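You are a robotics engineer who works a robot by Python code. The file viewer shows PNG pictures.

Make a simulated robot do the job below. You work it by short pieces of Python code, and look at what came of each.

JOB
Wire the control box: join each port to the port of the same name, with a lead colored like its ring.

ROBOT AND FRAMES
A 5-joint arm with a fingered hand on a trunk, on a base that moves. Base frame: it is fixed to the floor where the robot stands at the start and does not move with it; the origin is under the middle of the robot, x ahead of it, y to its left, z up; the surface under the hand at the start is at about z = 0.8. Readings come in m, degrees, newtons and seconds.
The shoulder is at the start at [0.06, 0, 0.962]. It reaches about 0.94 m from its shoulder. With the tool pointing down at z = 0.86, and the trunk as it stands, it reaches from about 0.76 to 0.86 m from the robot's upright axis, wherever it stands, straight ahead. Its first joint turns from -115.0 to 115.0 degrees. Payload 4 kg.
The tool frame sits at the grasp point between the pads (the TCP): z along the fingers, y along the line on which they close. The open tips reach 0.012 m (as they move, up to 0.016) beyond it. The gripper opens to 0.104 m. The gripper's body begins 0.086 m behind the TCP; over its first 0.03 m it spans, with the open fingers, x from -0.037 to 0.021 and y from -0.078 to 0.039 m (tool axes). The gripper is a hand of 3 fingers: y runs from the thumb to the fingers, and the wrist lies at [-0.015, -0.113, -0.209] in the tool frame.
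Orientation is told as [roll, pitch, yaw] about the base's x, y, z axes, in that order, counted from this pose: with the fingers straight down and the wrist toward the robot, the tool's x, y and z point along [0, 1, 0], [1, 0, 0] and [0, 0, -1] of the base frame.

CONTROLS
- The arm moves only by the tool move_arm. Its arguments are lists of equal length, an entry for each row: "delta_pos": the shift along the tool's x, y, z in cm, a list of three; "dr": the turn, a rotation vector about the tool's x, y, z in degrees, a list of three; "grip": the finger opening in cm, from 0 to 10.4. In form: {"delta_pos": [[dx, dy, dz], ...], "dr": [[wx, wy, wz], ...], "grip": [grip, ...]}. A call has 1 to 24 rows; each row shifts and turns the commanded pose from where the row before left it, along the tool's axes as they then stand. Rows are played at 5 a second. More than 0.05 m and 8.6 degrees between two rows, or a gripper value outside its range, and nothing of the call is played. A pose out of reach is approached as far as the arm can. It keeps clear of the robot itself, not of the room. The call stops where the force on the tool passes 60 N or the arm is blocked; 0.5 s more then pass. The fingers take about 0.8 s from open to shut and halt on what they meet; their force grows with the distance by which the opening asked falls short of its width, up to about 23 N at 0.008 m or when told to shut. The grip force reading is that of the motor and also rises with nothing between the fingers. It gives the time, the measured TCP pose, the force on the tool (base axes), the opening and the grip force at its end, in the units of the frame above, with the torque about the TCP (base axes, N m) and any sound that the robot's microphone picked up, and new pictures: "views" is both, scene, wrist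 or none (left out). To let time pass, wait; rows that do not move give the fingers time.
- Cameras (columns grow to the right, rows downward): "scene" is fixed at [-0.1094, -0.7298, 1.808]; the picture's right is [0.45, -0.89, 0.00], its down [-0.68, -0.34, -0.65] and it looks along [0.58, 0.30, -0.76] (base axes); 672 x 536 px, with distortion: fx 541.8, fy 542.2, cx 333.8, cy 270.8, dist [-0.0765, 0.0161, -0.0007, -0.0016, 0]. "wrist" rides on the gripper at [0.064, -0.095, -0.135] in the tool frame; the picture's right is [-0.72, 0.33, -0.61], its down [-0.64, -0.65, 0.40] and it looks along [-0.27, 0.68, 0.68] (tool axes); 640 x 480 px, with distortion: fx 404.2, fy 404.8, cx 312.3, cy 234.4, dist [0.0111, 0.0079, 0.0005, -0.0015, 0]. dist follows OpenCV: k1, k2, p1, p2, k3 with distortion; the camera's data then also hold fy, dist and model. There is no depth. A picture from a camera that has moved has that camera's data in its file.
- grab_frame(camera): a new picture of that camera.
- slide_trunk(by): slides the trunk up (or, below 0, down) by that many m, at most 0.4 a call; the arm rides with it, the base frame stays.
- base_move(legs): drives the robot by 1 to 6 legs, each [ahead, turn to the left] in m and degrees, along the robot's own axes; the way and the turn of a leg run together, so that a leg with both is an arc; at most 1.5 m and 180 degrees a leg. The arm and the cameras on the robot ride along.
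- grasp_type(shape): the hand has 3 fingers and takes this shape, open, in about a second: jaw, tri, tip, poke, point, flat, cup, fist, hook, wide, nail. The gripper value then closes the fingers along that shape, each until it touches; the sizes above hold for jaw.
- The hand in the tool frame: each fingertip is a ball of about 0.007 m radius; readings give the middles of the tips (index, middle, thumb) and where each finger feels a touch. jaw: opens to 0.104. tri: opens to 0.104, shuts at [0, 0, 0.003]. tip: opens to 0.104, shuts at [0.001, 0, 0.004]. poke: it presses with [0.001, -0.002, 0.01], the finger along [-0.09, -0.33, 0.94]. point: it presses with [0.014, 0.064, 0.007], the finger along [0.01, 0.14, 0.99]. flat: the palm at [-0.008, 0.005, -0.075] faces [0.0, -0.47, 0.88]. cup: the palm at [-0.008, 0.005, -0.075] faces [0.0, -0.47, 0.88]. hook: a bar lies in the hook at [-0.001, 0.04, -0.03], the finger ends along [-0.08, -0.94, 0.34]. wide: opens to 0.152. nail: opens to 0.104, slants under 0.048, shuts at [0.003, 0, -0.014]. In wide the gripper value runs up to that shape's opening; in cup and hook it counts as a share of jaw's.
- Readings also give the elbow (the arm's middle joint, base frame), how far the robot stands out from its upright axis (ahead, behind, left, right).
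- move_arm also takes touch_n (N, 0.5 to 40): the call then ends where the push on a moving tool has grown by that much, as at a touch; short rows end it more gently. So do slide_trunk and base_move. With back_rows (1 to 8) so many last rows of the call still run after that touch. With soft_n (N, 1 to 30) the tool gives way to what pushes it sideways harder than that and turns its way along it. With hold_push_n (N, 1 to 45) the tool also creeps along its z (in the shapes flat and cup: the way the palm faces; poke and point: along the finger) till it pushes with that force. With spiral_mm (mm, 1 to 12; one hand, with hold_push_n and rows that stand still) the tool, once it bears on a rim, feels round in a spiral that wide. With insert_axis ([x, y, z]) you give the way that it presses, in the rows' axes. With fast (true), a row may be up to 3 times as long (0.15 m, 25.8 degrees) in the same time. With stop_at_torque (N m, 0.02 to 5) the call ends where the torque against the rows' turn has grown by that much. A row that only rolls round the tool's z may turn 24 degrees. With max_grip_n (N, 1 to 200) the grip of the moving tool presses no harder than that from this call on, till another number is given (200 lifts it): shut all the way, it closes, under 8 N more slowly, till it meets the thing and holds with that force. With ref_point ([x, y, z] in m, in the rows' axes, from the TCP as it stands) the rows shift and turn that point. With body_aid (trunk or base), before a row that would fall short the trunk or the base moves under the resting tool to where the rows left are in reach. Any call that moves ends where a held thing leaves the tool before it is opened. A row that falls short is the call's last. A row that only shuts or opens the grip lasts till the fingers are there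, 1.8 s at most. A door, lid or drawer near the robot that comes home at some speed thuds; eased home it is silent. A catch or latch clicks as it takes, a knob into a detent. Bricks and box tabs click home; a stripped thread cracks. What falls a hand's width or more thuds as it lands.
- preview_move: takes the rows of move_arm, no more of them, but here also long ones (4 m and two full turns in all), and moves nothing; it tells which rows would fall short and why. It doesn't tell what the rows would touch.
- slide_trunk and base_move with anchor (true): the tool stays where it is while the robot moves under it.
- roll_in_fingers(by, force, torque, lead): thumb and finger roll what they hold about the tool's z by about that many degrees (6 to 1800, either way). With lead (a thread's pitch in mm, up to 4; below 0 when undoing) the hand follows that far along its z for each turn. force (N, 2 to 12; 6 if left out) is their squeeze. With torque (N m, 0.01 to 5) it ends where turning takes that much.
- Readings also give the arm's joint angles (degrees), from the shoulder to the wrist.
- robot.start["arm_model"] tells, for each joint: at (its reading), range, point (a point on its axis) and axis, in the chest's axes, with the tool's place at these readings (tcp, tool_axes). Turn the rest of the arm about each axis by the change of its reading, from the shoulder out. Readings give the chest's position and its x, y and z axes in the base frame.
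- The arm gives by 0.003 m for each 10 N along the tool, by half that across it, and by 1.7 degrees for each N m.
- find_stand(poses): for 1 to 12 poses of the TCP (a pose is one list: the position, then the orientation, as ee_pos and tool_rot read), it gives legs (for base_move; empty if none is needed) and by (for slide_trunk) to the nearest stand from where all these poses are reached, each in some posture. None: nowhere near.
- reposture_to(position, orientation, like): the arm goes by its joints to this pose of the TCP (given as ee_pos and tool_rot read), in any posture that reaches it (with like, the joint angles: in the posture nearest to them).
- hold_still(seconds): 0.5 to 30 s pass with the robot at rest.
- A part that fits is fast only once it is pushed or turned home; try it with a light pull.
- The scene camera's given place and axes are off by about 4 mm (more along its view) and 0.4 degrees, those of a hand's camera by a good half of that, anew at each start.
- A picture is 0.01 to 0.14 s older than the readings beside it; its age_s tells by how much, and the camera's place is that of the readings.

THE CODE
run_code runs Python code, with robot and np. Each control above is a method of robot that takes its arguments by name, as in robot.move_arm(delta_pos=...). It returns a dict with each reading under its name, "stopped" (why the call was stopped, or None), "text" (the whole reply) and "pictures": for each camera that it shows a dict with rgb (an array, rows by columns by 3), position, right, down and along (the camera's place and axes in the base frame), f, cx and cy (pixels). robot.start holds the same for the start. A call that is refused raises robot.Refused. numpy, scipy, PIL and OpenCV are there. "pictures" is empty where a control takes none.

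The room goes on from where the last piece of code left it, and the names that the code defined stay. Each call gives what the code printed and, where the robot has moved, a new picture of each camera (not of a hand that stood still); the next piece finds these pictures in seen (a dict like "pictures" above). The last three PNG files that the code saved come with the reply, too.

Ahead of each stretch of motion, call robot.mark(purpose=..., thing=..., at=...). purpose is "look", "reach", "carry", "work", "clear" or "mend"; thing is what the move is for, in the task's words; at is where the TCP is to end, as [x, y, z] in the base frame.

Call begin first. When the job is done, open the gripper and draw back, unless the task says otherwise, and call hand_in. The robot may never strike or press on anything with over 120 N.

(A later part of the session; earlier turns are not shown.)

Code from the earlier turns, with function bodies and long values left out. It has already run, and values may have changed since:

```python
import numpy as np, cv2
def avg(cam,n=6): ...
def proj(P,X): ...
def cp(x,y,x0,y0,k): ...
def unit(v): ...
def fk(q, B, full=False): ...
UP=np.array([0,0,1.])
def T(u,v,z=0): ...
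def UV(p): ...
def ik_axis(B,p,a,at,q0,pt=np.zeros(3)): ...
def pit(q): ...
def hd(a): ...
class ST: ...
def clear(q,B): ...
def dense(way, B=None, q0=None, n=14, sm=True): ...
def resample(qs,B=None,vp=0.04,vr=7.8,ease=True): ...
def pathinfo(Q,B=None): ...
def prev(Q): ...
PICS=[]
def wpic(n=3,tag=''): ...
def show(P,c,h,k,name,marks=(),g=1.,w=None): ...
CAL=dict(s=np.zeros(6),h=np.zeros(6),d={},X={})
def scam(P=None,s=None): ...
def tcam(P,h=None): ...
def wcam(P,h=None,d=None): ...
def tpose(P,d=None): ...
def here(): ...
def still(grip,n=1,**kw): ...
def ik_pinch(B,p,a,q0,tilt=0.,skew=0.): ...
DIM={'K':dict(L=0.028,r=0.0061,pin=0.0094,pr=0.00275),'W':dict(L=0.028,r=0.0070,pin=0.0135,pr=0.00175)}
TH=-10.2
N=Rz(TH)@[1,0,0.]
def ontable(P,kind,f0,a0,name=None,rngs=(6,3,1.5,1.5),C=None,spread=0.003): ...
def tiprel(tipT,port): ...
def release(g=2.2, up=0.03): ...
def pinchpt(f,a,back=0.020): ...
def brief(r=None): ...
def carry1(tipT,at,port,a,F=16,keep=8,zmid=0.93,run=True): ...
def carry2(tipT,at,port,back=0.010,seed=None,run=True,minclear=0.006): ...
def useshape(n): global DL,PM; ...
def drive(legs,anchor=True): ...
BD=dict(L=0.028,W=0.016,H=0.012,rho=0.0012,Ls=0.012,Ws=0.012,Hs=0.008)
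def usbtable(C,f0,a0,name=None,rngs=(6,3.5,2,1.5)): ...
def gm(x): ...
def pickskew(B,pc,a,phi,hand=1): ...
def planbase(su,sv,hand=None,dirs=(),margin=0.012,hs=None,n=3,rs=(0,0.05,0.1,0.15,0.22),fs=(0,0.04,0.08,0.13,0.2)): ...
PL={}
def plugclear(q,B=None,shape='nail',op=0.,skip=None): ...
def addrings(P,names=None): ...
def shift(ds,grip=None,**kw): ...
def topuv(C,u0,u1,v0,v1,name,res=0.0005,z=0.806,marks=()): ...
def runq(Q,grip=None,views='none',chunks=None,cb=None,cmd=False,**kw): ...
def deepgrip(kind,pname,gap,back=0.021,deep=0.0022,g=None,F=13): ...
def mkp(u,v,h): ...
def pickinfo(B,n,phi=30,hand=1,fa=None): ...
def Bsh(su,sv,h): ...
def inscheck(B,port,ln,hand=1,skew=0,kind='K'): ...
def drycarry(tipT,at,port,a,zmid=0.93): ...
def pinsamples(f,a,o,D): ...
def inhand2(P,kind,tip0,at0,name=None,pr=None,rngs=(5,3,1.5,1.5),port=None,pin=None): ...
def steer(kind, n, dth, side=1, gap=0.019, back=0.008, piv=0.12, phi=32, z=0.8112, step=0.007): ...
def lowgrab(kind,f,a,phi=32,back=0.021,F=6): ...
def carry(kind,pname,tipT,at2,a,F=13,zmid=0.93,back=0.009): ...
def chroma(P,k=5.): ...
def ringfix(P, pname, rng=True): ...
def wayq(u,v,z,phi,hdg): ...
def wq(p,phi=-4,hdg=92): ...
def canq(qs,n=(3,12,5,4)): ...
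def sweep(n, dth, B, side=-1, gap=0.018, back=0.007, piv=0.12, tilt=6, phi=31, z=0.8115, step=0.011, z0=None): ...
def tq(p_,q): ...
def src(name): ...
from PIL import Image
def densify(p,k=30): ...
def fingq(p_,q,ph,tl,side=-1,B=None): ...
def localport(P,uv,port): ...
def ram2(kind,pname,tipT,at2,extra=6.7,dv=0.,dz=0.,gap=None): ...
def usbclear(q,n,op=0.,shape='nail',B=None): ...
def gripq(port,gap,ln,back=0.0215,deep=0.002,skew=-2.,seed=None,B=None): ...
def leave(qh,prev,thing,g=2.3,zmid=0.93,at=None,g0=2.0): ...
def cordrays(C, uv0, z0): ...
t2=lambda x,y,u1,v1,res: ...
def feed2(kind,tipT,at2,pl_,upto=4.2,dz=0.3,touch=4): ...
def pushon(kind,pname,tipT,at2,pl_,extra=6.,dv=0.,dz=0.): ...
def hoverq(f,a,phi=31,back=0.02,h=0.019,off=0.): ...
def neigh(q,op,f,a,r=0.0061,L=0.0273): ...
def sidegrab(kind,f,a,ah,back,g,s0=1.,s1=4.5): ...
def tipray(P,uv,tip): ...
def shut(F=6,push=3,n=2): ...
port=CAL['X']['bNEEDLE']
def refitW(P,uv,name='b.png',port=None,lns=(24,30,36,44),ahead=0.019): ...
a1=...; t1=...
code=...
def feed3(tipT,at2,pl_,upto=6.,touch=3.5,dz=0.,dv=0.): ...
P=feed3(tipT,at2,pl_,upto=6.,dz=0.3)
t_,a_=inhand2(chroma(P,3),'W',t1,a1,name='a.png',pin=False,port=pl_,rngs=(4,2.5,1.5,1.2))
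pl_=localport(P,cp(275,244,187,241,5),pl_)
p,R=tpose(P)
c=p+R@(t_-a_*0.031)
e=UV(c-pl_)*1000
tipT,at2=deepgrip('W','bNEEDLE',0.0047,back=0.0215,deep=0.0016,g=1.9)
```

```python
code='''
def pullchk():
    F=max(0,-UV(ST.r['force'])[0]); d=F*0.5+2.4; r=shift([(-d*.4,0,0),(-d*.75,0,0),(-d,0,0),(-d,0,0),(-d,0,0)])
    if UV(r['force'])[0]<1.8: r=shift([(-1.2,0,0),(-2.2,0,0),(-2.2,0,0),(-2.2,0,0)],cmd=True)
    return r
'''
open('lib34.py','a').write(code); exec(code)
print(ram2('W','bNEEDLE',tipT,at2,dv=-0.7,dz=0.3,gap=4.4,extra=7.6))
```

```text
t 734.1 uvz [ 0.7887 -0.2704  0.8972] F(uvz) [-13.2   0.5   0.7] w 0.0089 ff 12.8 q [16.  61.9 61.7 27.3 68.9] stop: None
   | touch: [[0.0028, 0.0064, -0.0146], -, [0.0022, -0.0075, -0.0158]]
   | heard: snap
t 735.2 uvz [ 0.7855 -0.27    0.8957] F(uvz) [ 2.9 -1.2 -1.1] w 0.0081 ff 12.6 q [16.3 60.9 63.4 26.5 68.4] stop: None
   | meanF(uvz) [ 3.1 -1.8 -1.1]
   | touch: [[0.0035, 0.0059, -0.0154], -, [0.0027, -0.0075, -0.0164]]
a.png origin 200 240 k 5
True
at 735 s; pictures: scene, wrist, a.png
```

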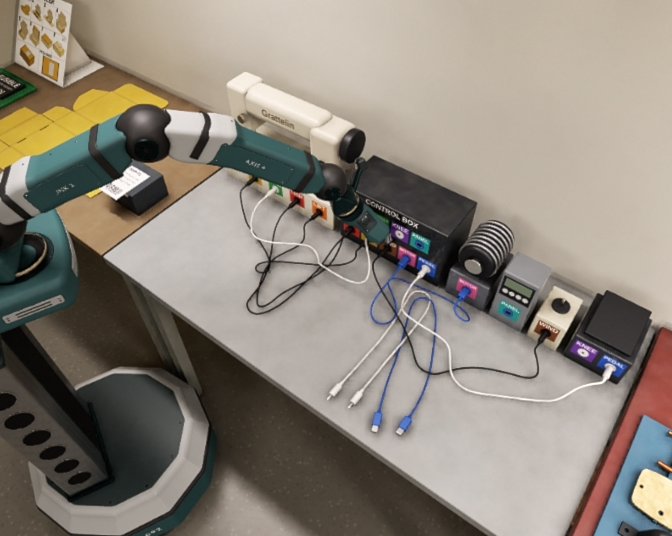

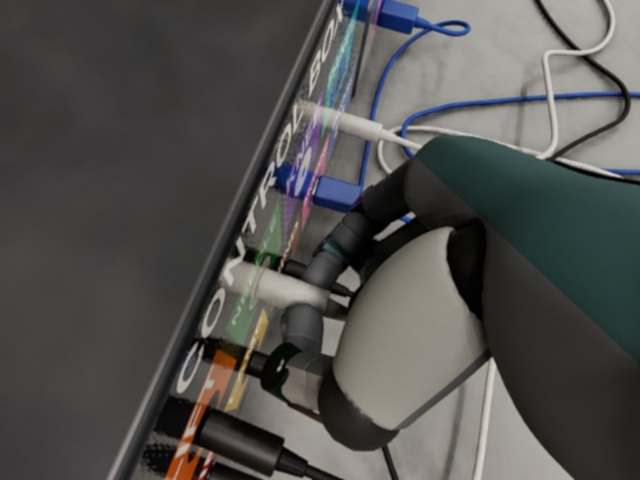

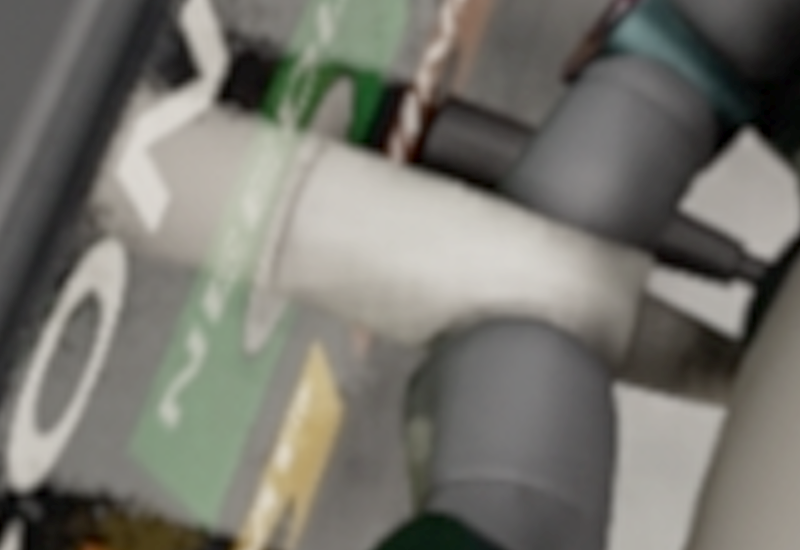

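```python
S=avg('scene',12); Cs=scam(S); SB=S; topuv(Cs,0.38,0.86,-0.90,-0.22,'a.png',res=0.00055)
Image.fromarray(S['rgb'][250:450,310:500]).resize((1045,1100),Image.BICUBIC).save('b.png')
for n in ('W2a','W2b'):
    PL[n]=ontable(None,'W',*PL[n],C=Cs,rngs=(2,1.5,1,1),spread=0.001); print(n,UV(PL[n][0]).round(4),(hd(PL[n][1])-TH)%360)
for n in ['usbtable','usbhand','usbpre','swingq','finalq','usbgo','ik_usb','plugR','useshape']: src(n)
```

```text
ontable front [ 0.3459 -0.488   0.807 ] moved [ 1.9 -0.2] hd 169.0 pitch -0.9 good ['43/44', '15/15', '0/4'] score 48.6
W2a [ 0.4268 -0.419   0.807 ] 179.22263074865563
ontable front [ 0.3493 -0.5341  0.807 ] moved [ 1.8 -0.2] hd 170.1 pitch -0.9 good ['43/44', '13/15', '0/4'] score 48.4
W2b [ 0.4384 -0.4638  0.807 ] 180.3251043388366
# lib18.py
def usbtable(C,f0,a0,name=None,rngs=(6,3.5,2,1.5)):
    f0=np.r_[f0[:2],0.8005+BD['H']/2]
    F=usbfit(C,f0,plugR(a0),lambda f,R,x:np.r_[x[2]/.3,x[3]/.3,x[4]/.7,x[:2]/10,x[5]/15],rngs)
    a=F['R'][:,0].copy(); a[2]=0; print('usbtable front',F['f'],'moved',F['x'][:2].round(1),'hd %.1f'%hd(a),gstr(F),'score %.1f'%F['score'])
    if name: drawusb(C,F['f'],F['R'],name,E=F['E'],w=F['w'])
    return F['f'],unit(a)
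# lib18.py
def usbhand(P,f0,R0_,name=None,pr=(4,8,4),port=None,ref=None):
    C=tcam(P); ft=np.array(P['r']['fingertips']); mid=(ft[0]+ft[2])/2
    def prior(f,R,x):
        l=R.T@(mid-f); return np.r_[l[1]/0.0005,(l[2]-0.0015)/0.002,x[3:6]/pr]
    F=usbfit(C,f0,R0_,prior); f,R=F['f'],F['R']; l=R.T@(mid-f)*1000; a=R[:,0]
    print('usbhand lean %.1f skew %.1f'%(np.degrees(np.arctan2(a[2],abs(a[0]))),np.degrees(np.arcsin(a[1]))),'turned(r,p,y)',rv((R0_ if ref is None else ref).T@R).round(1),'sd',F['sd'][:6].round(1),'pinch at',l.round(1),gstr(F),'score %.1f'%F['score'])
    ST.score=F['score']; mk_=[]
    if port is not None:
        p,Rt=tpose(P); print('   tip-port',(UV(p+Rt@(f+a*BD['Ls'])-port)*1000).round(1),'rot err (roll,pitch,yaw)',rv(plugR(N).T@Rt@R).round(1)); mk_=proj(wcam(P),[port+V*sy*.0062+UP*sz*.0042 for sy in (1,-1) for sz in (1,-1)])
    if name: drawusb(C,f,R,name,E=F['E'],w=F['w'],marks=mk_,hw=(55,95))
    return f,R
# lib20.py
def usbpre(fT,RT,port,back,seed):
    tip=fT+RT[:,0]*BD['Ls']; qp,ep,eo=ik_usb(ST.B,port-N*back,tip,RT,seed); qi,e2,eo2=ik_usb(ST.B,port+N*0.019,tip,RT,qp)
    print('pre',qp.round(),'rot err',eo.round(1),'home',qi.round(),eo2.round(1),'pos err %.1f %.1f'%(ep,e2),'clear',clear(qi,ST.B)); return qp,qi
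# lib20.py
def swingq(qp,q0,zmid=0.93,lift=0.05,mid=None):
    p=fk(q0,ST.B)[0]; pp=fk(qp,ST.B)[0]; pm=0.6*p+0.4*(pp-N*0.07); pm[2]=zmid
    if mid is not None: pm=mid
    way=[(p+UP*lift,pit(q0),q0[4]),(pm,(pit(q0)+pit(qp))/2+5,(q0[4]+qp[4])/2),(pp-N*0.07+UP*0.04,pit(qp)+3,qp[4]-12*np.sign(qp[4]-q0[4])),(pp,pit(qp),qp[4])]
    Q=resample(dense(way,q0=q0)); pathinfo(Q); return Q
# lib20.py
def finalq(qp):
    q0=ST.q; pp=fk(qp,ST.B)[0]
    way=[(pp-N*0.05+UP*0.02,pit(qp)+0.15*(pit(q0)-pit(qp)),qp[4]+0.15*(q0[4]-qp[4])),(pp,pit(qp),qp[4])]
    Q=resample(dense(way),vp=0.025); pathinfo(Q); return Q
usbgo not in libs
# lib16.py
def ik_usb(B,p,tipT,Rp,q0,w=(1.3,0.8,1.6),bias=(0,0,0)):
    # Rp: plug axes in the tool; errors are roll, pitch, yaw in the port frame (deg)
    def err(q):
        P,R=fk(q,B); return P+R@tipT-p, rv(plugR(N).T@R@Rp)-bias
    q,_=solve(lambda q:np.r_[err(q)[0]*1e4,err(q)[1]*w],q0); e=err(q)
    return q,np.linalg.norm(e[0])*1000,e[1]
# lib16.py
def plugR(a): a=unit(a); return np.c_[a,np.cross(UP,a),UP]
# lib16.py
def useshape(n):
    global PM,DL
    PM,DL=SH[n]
at 735 s; pictures: a.png, b.png
```

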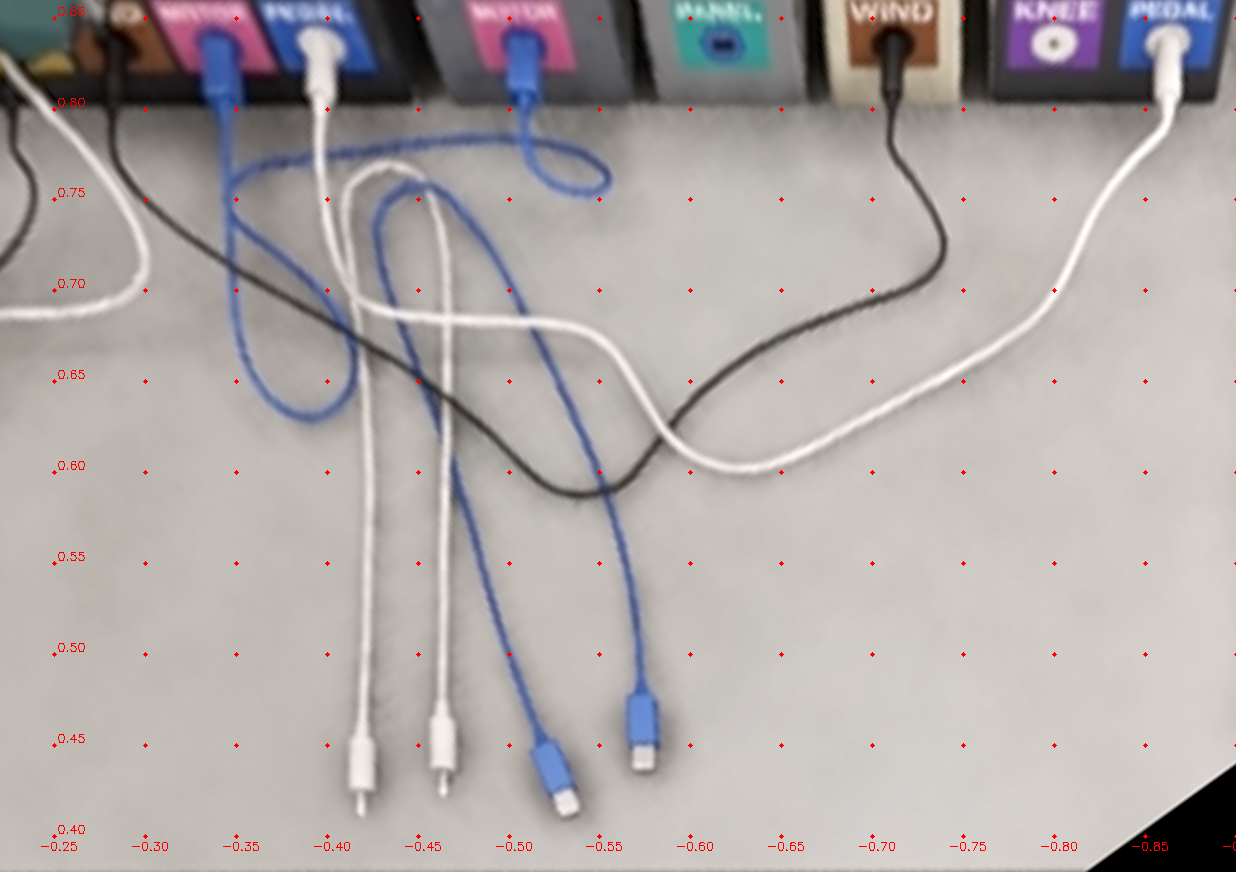

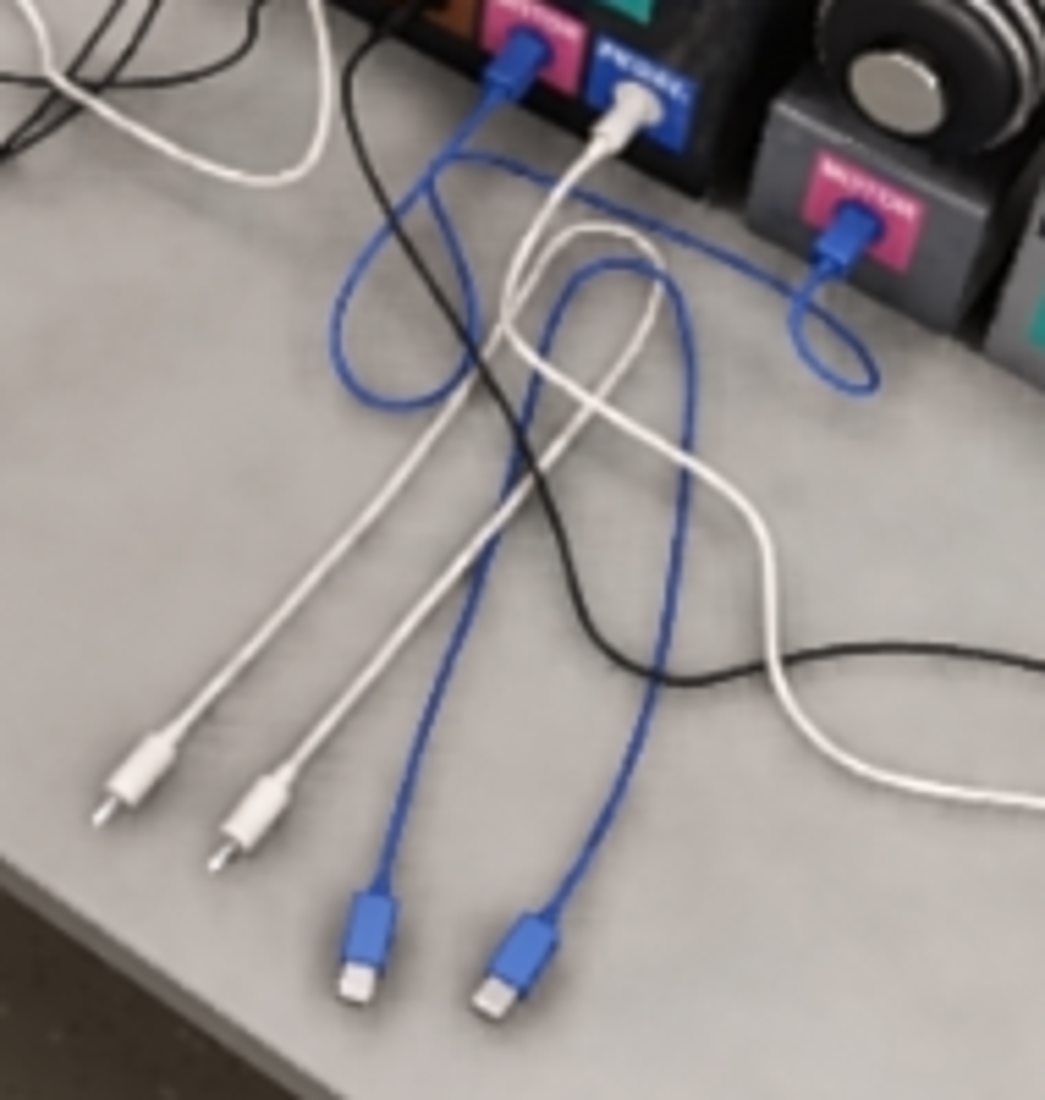

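```python
print(BD); Cb=Cs
for n,g_ in (('B2a',(0.425,-0.528,200)),('B2b',(0.448,-0.574,181))):
    PL[n]=usbtable(Cs,*mkp(*g_),rngs=(2,1.5,1,1)); print(n,UV(PL[n][0]).round(4),(hd(PL[n][1])-TH)%360)
for sv in (-0.27,-0.30,-0.33):
    B=Bsh(0.2,sv,-90); print('stand',sv)
    for n in ('W2a','W2b'): e,sk,q=pickinfo(B,n,31); print('  ',n,'e %.1f skew %.0f'%(e,sk),q.round())
    for n in ('bKNEE','dKNEE'): print('  ',n,inscheck(B,CAL['X'][n],31))
    useshape('tip')
    for n in ('B2a','B2b'): f,a=PL[n]; q,e,sk=pickskew(B,pinchpt(f,a,0.018),a,48); print('  ',n,'e %.1f skew %.0f'%(e,sk),q.round(),np.round(clear(q,B),3))
    useshape('nail')
legs=planbase(0.2,-0.30,hand=T(0.49,-0.33,0.93),hs=[-90,-88,-86],n=3)
```

```text
{'L': np.float64(0.027136523958457785), 'W': np.float64(0.015164917283604277), 'H': np.float64(0.013547941776214543), 'rho': np.float64(0.0012), 'Ls': 0.0115, 'Ws': 0.012, 'Hs': 0.008}
usbtable front [ 0.3239 -0.5961  0.8073] moved [-0.9 -1.1] hd -167.9 ['35/36', '8/17', '12/17'] score 47.7
B2a [ 0.4243 -0.5293  0.8073] 202.25823501837712
usbtable front [ 0.3408 -0.6448  0.8073] moved [ 1.6 -0.5] hd 173.8 ['34/36', '8/17', '14/17'] score 45.6
B2b [ 0.4496 -0.5742  0.8073] 183.98149072191225
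stand -0.27
   W2a e 0.0 skew 32 [ -65.   58.  104.   67. -137.]
   W2b e 0.0 skew 25 [ -59.   61.   96.   72. -137.]
   bKNEE e 0.0 q [-82.  40. 106.  10. 101.] tilt 38 clr 0.019 plugs 0.0073 t1 face / 0.0073
   dKNEE e 0.0 q [-46.  77.  45.  23.  60.] tilt 15 clr 0.015 plugs 0.0061 t1 face / 0.0032
   B2a e 0.0 skew -15 [ -50.   70.   79.   89. -119.] [0.021 6.   ]
   B2b e 0.0 skew 0 [ -47.   77.   62.   99. -119.] [0.021 6.   ]
stand -0.3
   W2a e 0.0 skew 38 [ -71.   57.  107.   65. -137.]
   W2b e 0.0 skew 29 [ -64.   59.  100.   70. -137.]
   bKNEE e 0.0 q [-85.  40. 106.  10. 105.] tilt 39 clr 0.019 plugs 0.0073 t1 face / 0.0073
   dKNEE e 0.0 q [-48.  72.  54.  20.  62.] tilt 17 clr 0.015 plugs 0.0061 t1 face / 0.0022
   B2a e 0.0 skew -11 [ -54.   67.   85.   86. -119.] [0.021 6.   ]
   B2b e 0.0 skew 4 [ -51.   74.   69.   95. -119.] [0.021 6.   ]
stand -0.33
   W2a e 0.0 skew 44 [ -77.   57.  109.   63. -137.]
   W2b e 0.0 skew 35 [ -69.   58.  103.   68. -137.]
   bKNEE e 0.0 q [-88.  39. 107.  10. 108.] tilt 41 clr 0.019 plugs 0.0073 t1 face / 0.0073
   dKNEE e 0.0 q [-49.  69.  61.  17.  64.] tilt 18 clr 0.015 plugs 0.0053 i2 dPEDAL / 0.0014
   B2a e 0.0 skew -6 [ -59.   66.   90.   82. -119.] [0.021 6.   ]
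   B2b e 0.0 skew 7 [ -54.   71.   76.   91. -119.] [0.021 6.   ]
at 735 s; pictures: none, as the robot has not moved
```

```python
legs=planbase(0.2,-0.285,hand=T(0.49,-0.30,0.93),hs=np.arange(-90,-50,4.),n=4); print()
legs2=planbase(0.2,-0.285,hs=np.arange(-90,-60,4.),n=4,rs=(0,0.03,0.05,0.07,0.1,0.15))
```

```text
base cost 228 hd -74 clear 0.011 [[-0.1, 0.0], [0.0, -49.827], [0.491, 0.0]] [ 0.183 -0.227]
  base cost 229 hd -74 clear 0.011 [[-0.1, 0.0], [0.0, -49.416], [0.491, -0.824]] [ 0.183 -0.227]
  base cost 233 hd -78 clear 0.011 [[-0.1, 0.0], [0.0, -44.44], [0.492, -9.799]] [ 0.188 -0.226]
  base cost 237 hd -82 clear 0.011 [[-0.1, 0.0], [0.0, -39.472], [0.494, -18.768]] [ 0.192 -0.226]

  base cost 223 hd -78 clear 0.011 [[-0.07, 0.0], [0.0, -49.961], [0.473, -4.278]] [ 0.188 -0.226]
  base cost 227 hd -82 clear 0.011 [[-0.07, 0.0], [0.0, -44.949], [0.474, -13.291]] [ 0.192 -0.226]
  base cost 228 hd -74 clear 0.011 [[-0.1, 0.0], [0.0, -49.827], [0.491, 0.0]] [ 0.183 -0.227]
  base cost 228 hd -74 clear 0.011 [[-0.07, 0.0], [0.0, -54.977], [0.473, 4.737]] [ 0.183 -0.227]
at 735 s; pictures: none, as the robot has not moved
```

```python
pe=T(0.49,-0.305,0.925); Qr=release(); q=Qr[-1]; p=fk(q,ST.B)[0]
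Q=np.r_[Qr,resample(dense([(p-N*0.06+UP*0.05,pit(q)+4,q[4]-10),(T(0.6,-0.30,0.96),172,-50),(pe,180,-162)],q0=q))]; pathinfo(Q[4:])
robot.mark(purpose="clear",thing="white plug in the box's NEEDLE port",at=pe.tolist())
r=runq(Q,grip=[1.8]*8+[2.4]*(len(Q)-8),cmd=True); brief(); P=wpic(tag='park')
if not r['stopped']:
    robot.mark(purpose="reach",thing="right white lead's left plug",at=pe.tolist())
    r=drive(legs[3],anchor=True); P=wpic(tag='park')
```

```text
rows 30 min clear 0.058 part 5 row 0 qmin [  18.   41.   62.   28. -162.] qmax [32. 54. 91. 54. 65.]
t 743.0 uvz [ 0.4897 -0.3081  0.9273] F(uvz) [-0.6 -0.3  0.2] w 0.0237 ff 0.0 q [  32.2   41.3   90.2   48.6 -162.2] stop: None
t 761.1 uvz [ 0.4906 -0.3125  0.9283] F(uvz) [-0.4 -0.6 -0.1] w 0.0237 ff 0.0 q [ -84.1   10.6  143.6   25.8 -103.8] stop: None
centre [ 0.199 -0.228  1.139] hd -81.6 shoulder [ 0.207 -0.287  1.139]
at 761 s; pictures: scene, wrist
```

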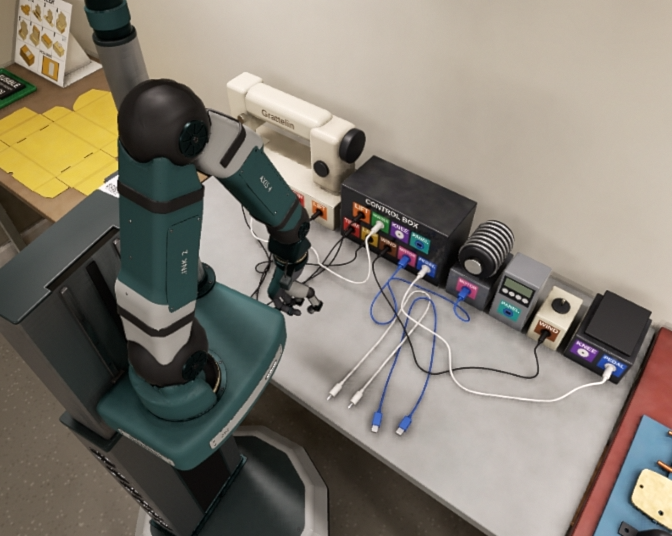

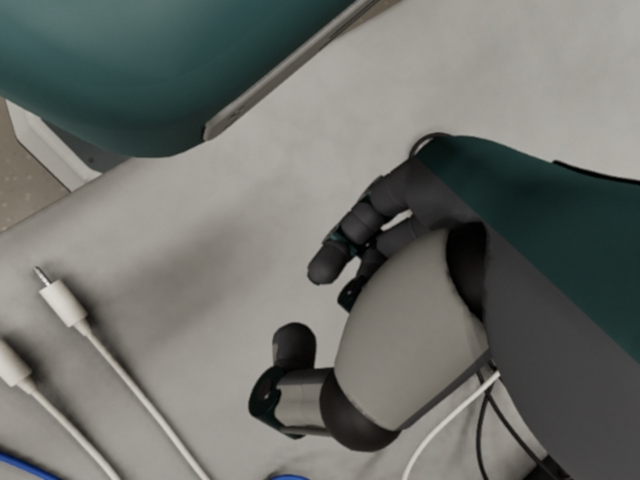

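```python
f,a=PL['W2a']; qh,ah,q_=hoverq(f,a,back=0.018); ph=fk(qh,ST.B)[0]
Q=resample(dense([(ph+UP*0.05+T(0.012,0.02,0),pit(qh)-8,qh[4]+5),(ph,pit(qh),qh[4])]),vp=0.03); pathinfo(Q); prev(Q)
pc=pinchpt(f,a,0.018); qf=ik_pinch(ST.B,pc-np.cross(UP,ah)*0.0045,ah,q_)[0]; print(neigh(qf,0.008,*PL['W2b']))
robot.mark(purpose="reach",thing="right white lead's left plug",at=pc.tolist())
r=runq(Q,grip=2.4); brief(); P=wpic(4,tag='pregrasp')
f,a=ontable(chroma(P,3),'W',f,a,name='b.png',rngs=(5,3,1.5,1.5),spread=0.002); print(UV(f),(hd(a)-TH)%360)
fb,ab=ontable(chroma(P,3),'W',*PL['W2b'],rngs=(5,3,1.5,1.5),spread=0.002); print(UV(fb),(hd(ab)-TH)%360)
```

```text
skew 34.4 e 0.0 [ -59.   57.  108.   65. -137.]
rows 9 min clear 0.036 part 6 row 8 qmin [ -82.   13.  109.   29. -137.] qmax [ -59.   54.  142.   66. -107.]
every row is in reach
fingertips at the last pose, as now bent (base frame): [[0.356, -0.474, 0.828], [0.389, -0.484, 0.849], [0.372, -0.509, 0.827]]
(-0.4, 't1')
t 763.4 uvz [ 0.4409 -0.4219  0.812 ] F(uvz) [-0.  -0.5 -0.1] w 0.0237 ff 0.0 q [ -58.9   54.4  109.    66.  -137.4] stop: None
ontable front [ 0.3456 -0.4872  0.8071] moved [-0.3  0.8] hd 170.0 pitch 0.9 good ['30/44', '15/15', '2/4'] score 42.5
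b.png origin [209 251] k 5
[ 0.4264 -0.4183  0.8071] 180.16532068531131
ontable front [ 0.349  -0.5333  0.8072] moved [-0.3  0.7] hd 170.8 pitch 0.1 good ['43/44', '14/15', '2/4'] score 53.8
[ 0.4379 -0.4631  0.8072] 181.04074936907688
at 763 s; pictures: scene, wrist, b.png
```

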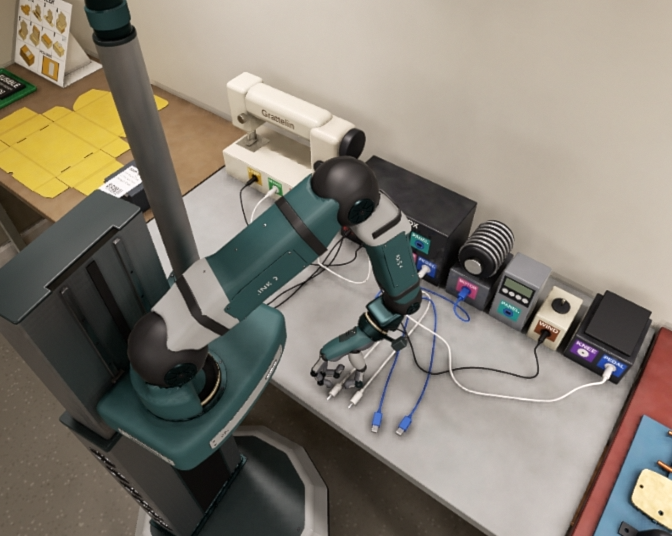

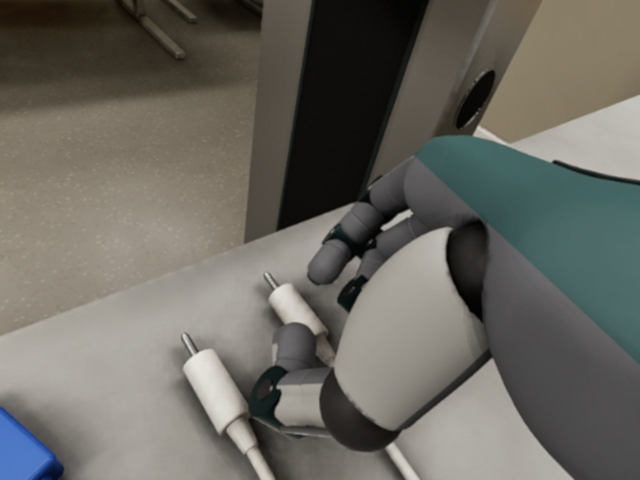

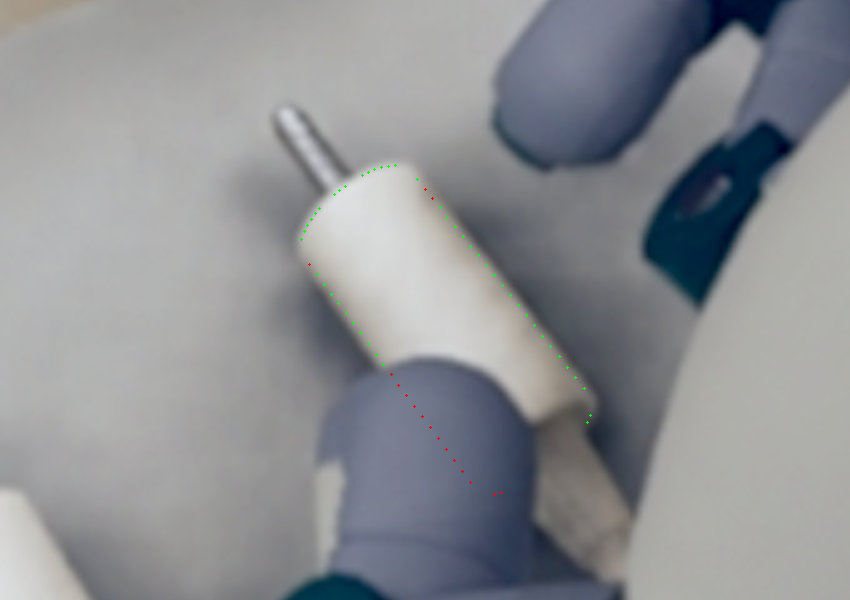

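```python
code='''
def tablecal(tipT,at2,name='b.png'):
    P=PICS[-1]; p,R=tpose(P); f,a=ontable(chroma(P,3),'W',p+R@(tipT-at2*DIM['W']['pin']),unit(R@at2*[1,1,0]),name=name,rngs=(4,2.5,1.5,1.2),spread=0.0015)
    tt=R.T@(f+a*DIM['W']['pin']-p); aa=R.T@a; ft=np.array(P['r']['fingertips']); print('table-based tip',tt.round(4),'lean %.1f skew %.1f ahead %.1f'%(np.degrees(np.arctan2(aa[2],aa[0])),np.degrees(np.arcsin(aa[1])),(tt-(ft[0]+ft[2])/2)@aa*1000-13.7)); return tt,aa
'''
open('lib34.py','a').write(code); exec(code)
PL['W2a']=(f,a); PL['W2b']=(fb,ab)
tipT,at2=sidegrab('W',f,a,ah,0.019,2.4,s0=1.8,s1=6.2)
if tipT is not None: tipT,at2=tablecal(tipT,at2); print(drycarry(tipT,at2,CAL['X']['bKNEE'],ah,zmid=0.96))
```

```text
t 766.1 uvz [ 0.4368 -0.4131  0.7961] F(uvz) [ 0.5 -0.4  2.3] w 0.0235 ff 0.1 q [ -60.1   56.8  108.6   64.2 -135.8] stop: stopped in row 11: the force on the tool changed by as much as was asked
   | touch: [-, -, [-0.0017, -0.0219, -0.0082]]
tips-pc mm [[-0.9, -27.3, 1.0], [-1.9, 11.7, 0.7]]
t 767.6 uvz [ 0.4346 -0.4137  0.7953] F(uvz) [-0.  -0.3  1.4] w 0.0103 ff 3.6 q [ -60.1   57.2  108.4   64.5 -136.1] stop: None
   | meanF(uvz) [0.3 0.1 0.8]
   | touch: [[0.0051, 0.0046, -0.0111], -, [0.0009, -0.0083, -0.0145]]
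t 768.5 uvz [ 0.4345 -0.4152  0.795 ] F(uvz) [-0.3  0.2  2.7] w 0.0088 ff 5.9 q [ -59.9   57.2  108.4   64.5 -136.2] stop: None
   | meanF(uvz) [1.1 0.7 3.1]
   | touch: [[0.0052, 0.0046, -0.011], -, [0.0011, -0.0089, -0.0137]]
[[0.3542, -0.4755, 0.8093], [0.3651, -0.4954, 0.81]]
inhand lean 32.7 skew 7.1 sd [1.3 0.9] ahead 17.2 off [-0.9 -0.2  1.5] tip [0.0284 0.0022 0.0028] good ['14/24', '13/15', '2/4', '24/24'] score 44.2
a.png origin [181 228] k 5
ontable front [ 0.3448 -0.4912  0.8073] moved [0.6 0.1] hd -164.0 pitch -2.3 good ['31/44', '14/15', '4/4'] score 40.4
b.png origin [209 239] k 5
table-based tip [0.0274 0.0024 0.0031] lean 32.7 skew 8.6 ahead 16.5
pre [-74.  36. 118.  -5.  95.] err 0.0 0.0 clear at home (np.float64(0.015715471005328347), 6) y [ 0.15 -0.82 -0.55]
rows 32 min clear 0.043 part 6 row 31 qmin [ -74.   20.  112.   -5. -136.] qmax [-60.  50. 127.  69.  95.]
0.04271547100532881
at 768 s; pictures: scene, wrist, a.png, b.png
```

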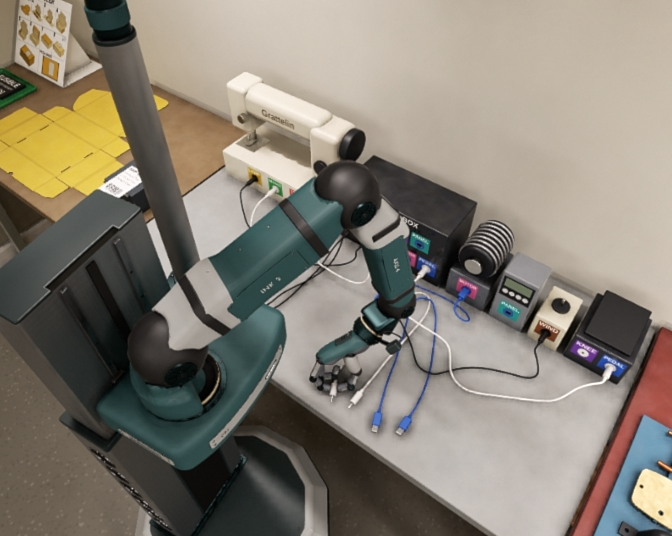

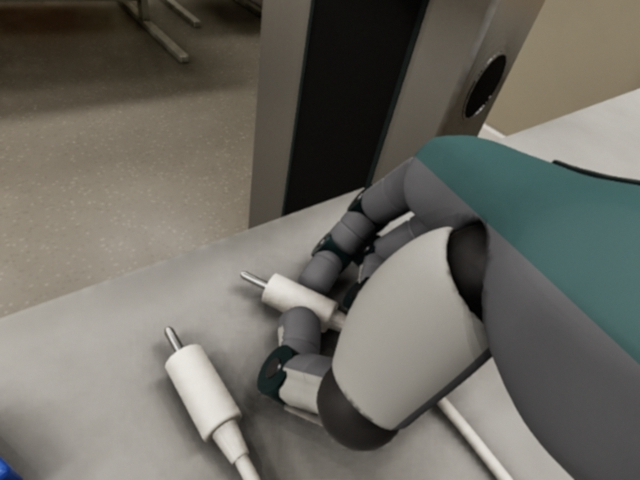

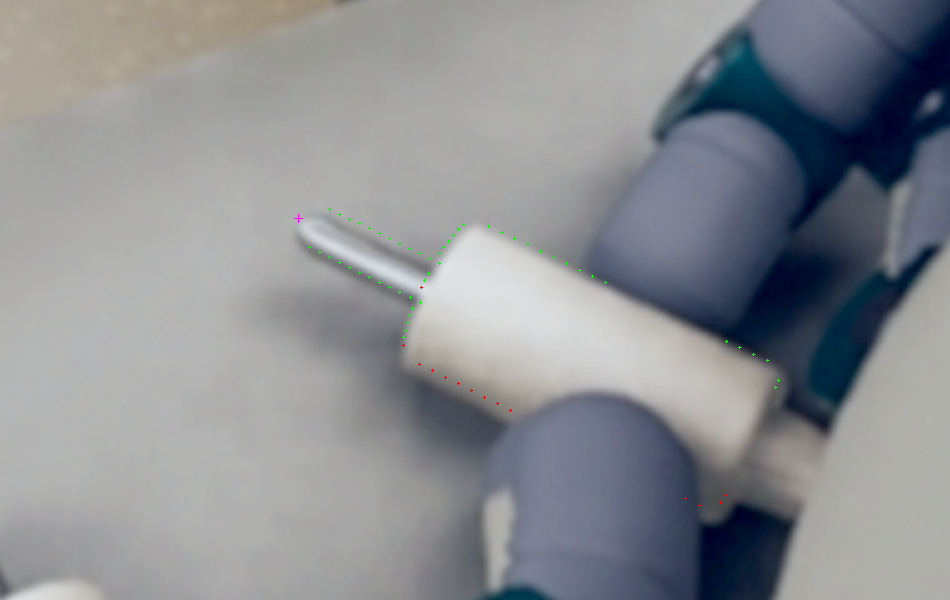

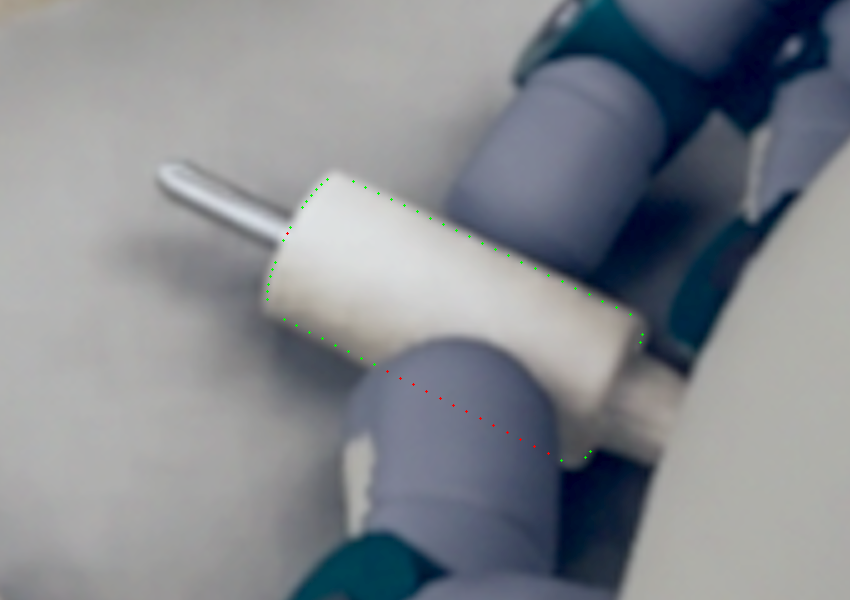

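```python
port=CAL['X']['bKNEE']
robot.mark(purpose="carry",thing="white lead's plug to the box's KNEE port",at=(port-N*0.04).tolist())
Qrest=carry1(tipT,at2,port,ah,F=7.5,zmid=0.96); P=wpic(5,tag='carry'); addrings(P)
t1,a1=inhand2(chroma(P,3),'W',tipT,at2,name='b.png',pin=False,rngs=(5,2.5,1.5,1.2))
```

```text
pre [-74.  36. 118.  -5.  95.] err 0.0 0.0 clear at home (np.float64(0.015715471005328347), 6) y [ 0.15 -0.82 -0.55]
rows 32 min clear 0.043 part 6 row 31 qmin [ -74.   20.  112.   -5. -136.] qmax [-60.  50. 127.  69.  95.]
t 773.7 uvz [ 0.5971 -0.3589  0.9495] F(uvz) [ 0.6 -0.1 -0.3] w 0.0083 ff 3.2 q [-67.5  22.5 118.4  37.2  16.5] stop: None
   | touch: [[0.0021, 0.0052, -0.013], -, [0.0014, -0.007, -0.0131]]
rings [('dPANEL', [-1.2, 0.5], 0.92)]
inhand lean 29.3 skew 2.6 sd [2.1 1.5] ahead 17.1 off [-1.   0.1  1.8] tip [ 0.028  -0.0005  0.0021] good ['18/24', '7/15', '4/4'] score 19.8
b.png origin [193 237] k 5
at 774 s; pictures: scene, wrist, b.png
```

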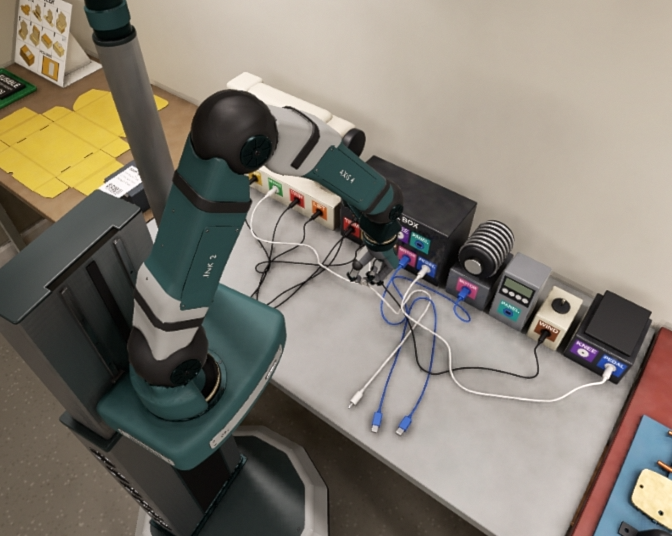

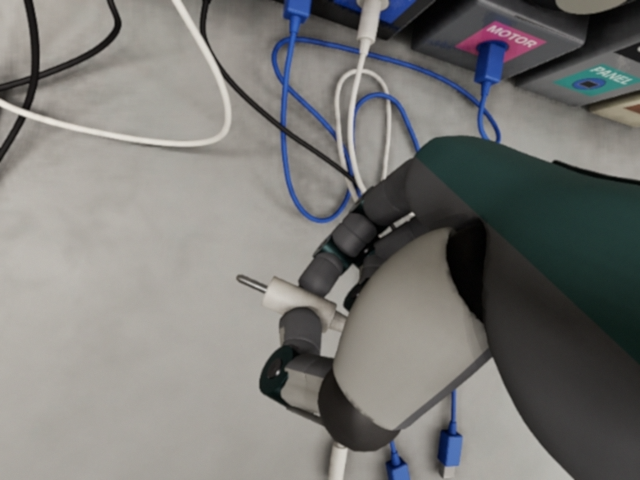

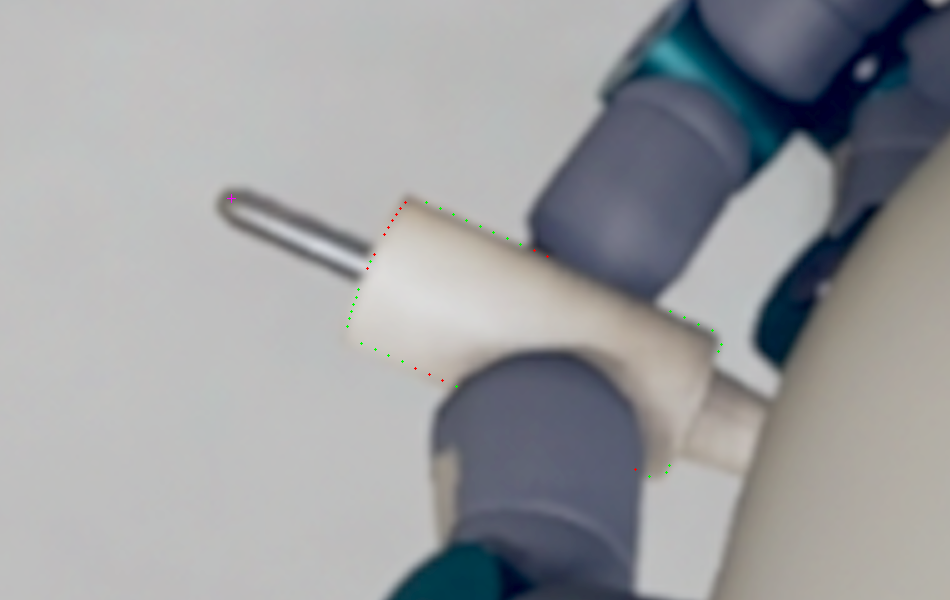

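```python
t1,a1=refitW(P,cp(219,198,193,237,5),name=None,lns=(24,29,34),ahead=0.017)
tipT,at2=t1,a1
if carry2(tipT,at2,port,back=0.008,seed=Qrest[-1]):
    P=wpic(6,tag='pre'); addrings(P); t1,a1=inhand2(chroma(P,3),'W',tipT,at2,name='a.png',pin=False,port=port,rngs=(5,2.5,1.5,1.2))
    show(P,(240,280),40,10,'c.png',w=50,marks=proj(wcam(P),[port]),g=0.8)
```

```text
inhandW lean 24.8 skew -0.9 sd [1.1 0.8] ahead 17.2 off [-1.   0.4  2.1] tip [ 0.0293 -0.0022  0.0004] good ['17/24', '7/15', '4/4'] score 18.7 bias -0.00
pre [-75.  37. 109.  15.  99.] err 0.0 0.0 clear at home (np.float64(0.013449892474044392), 5) y [-0.02 -0.79 -0.61]
rows 12 min clear 0.039 part 5 row 11 qmin [-75.  23. 109.  15.  21.] qmax [-68.  37. 118.  36.  99.]
t 776.8 uvz [ 0.7683 -0.3234  0.9008] F(uvz) [-0.4 -0.3 -1.2] w 0.0074 ff 3.5 q [-74.5  37.1 108.6  15.3  98.6] stop: None
   | touch: [[0.0022, 0.0037, -0.0115], -, [0.0019, -0.0073, -0.0135]]
rings [('bKNEE', [1.4, 1.5], 1.0), ('bPANEL', [-1.8, 1.3], 0.38)]
inhand lean 18.1 skew -3.5 sd [0.6 0.4] ahead 16.2 off [-1.6  0.4  5. ] tip [ 0.0298 -0.003  -0.0005] good ['21/24', '14/15', '3/4'] score 28.6
   tip-port [-7.1  0.1  1.9] axis off (v,z deg) [-1.8  6.8]
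a.png origin [192 238] k 5
c.png origin 190 240 k 10
at 777 s; pictures: scene, wrist, a.png, c.png
```

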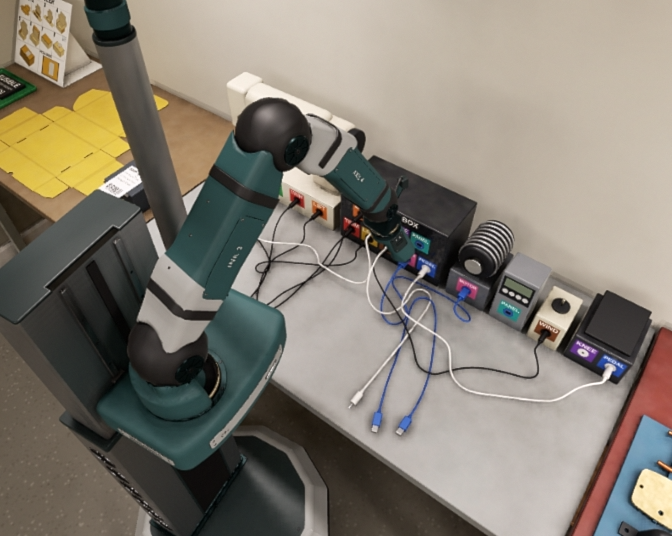

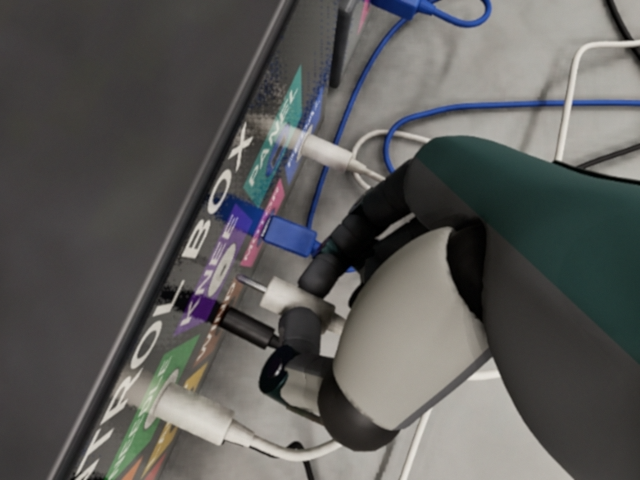

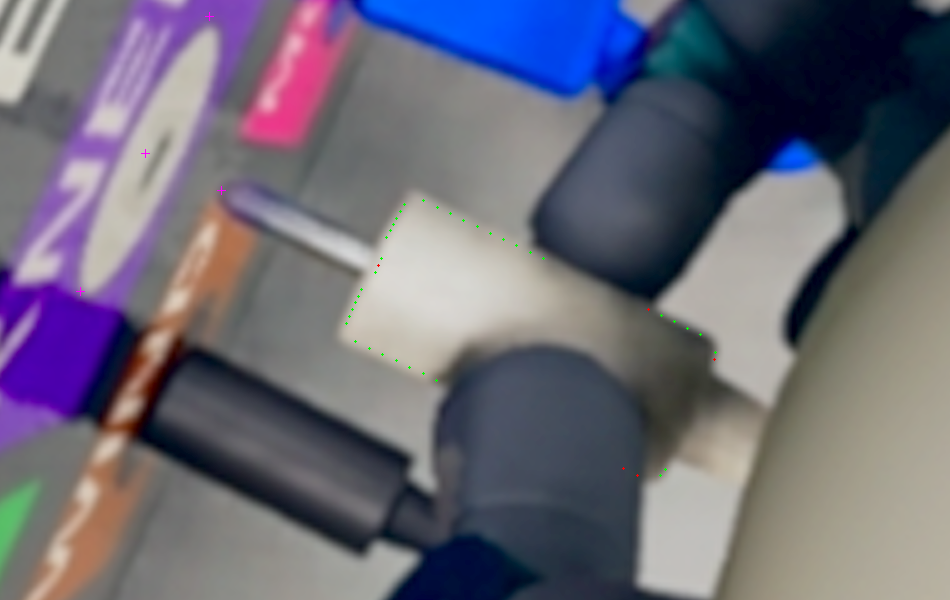

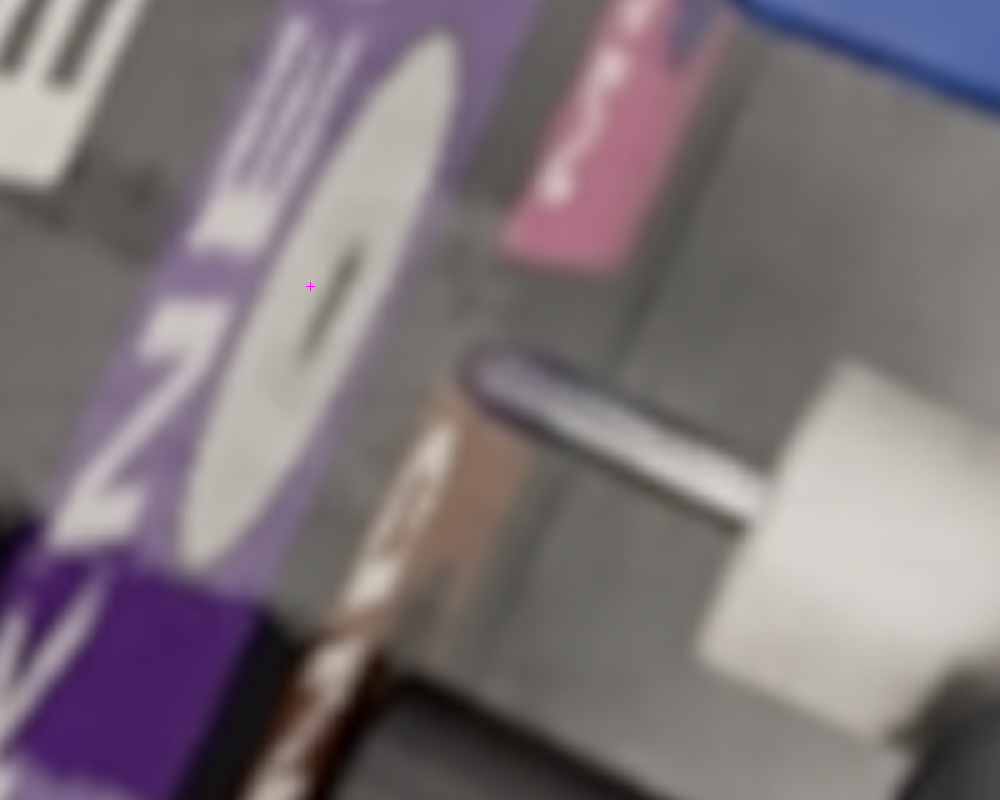

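```python
pl_=localport(P,cp(327,305,190,240,10),port); tm=(t1+tipT)/2; rd=unit(tm-tcam(P)['position']); tipT=tipray(P,cp(461,364,190,240,10),tm+rd*0.0006); at2=unit(a1*0.35+at2*0.65); print(tiprel(tipT,pl_))
robot.mark(purpose="work",thing="white lead's plug into the box's KNEE port",at=(port-N*0.015).tolist())
P=feed3(tipT,at2,pl_,upto=6.,dz=0.); t_,a_=inhand2(chroma(P,3),'W',tipT,at2,name='a.png',pin=False,port=pl_,rngs=(4,2.5,1.5,1.2))
```

```text
local shift [-0.9  0.4 -0.1]
[-6.  -0.1  0.8]
clear [0.025 5.   ] (np.float64(0.0166), 't1', 'face')
t 778.9 uvz [ 0.7782 -0.3215  0.9009] F(uvz) [-3.3  0.9  0. ] w 0.0074 ff 5.1 q [-74.5  38.7 104.3  20.2  98.3] stop: None
   | touch: [[0.0021, 0.0043, -0.0115], -, [0.0029, -0.0077, -0.0133]]
inhand lean 17.6 skew -3.4 sd [0.6 0.4] ahead 15.8 off [-1.4  0.1  4.4] tip [ 0.029  -0.0032 -0.0012] good ['19/24', '15/15', '0/4'] score 24.6
   tip-port [3.3 0.6 1.6] axis off (v,z deg) [-1.8  4.8]
a.png origin [193 240] k 5
at 779 s; pictures: scene, wrist, a.png
```

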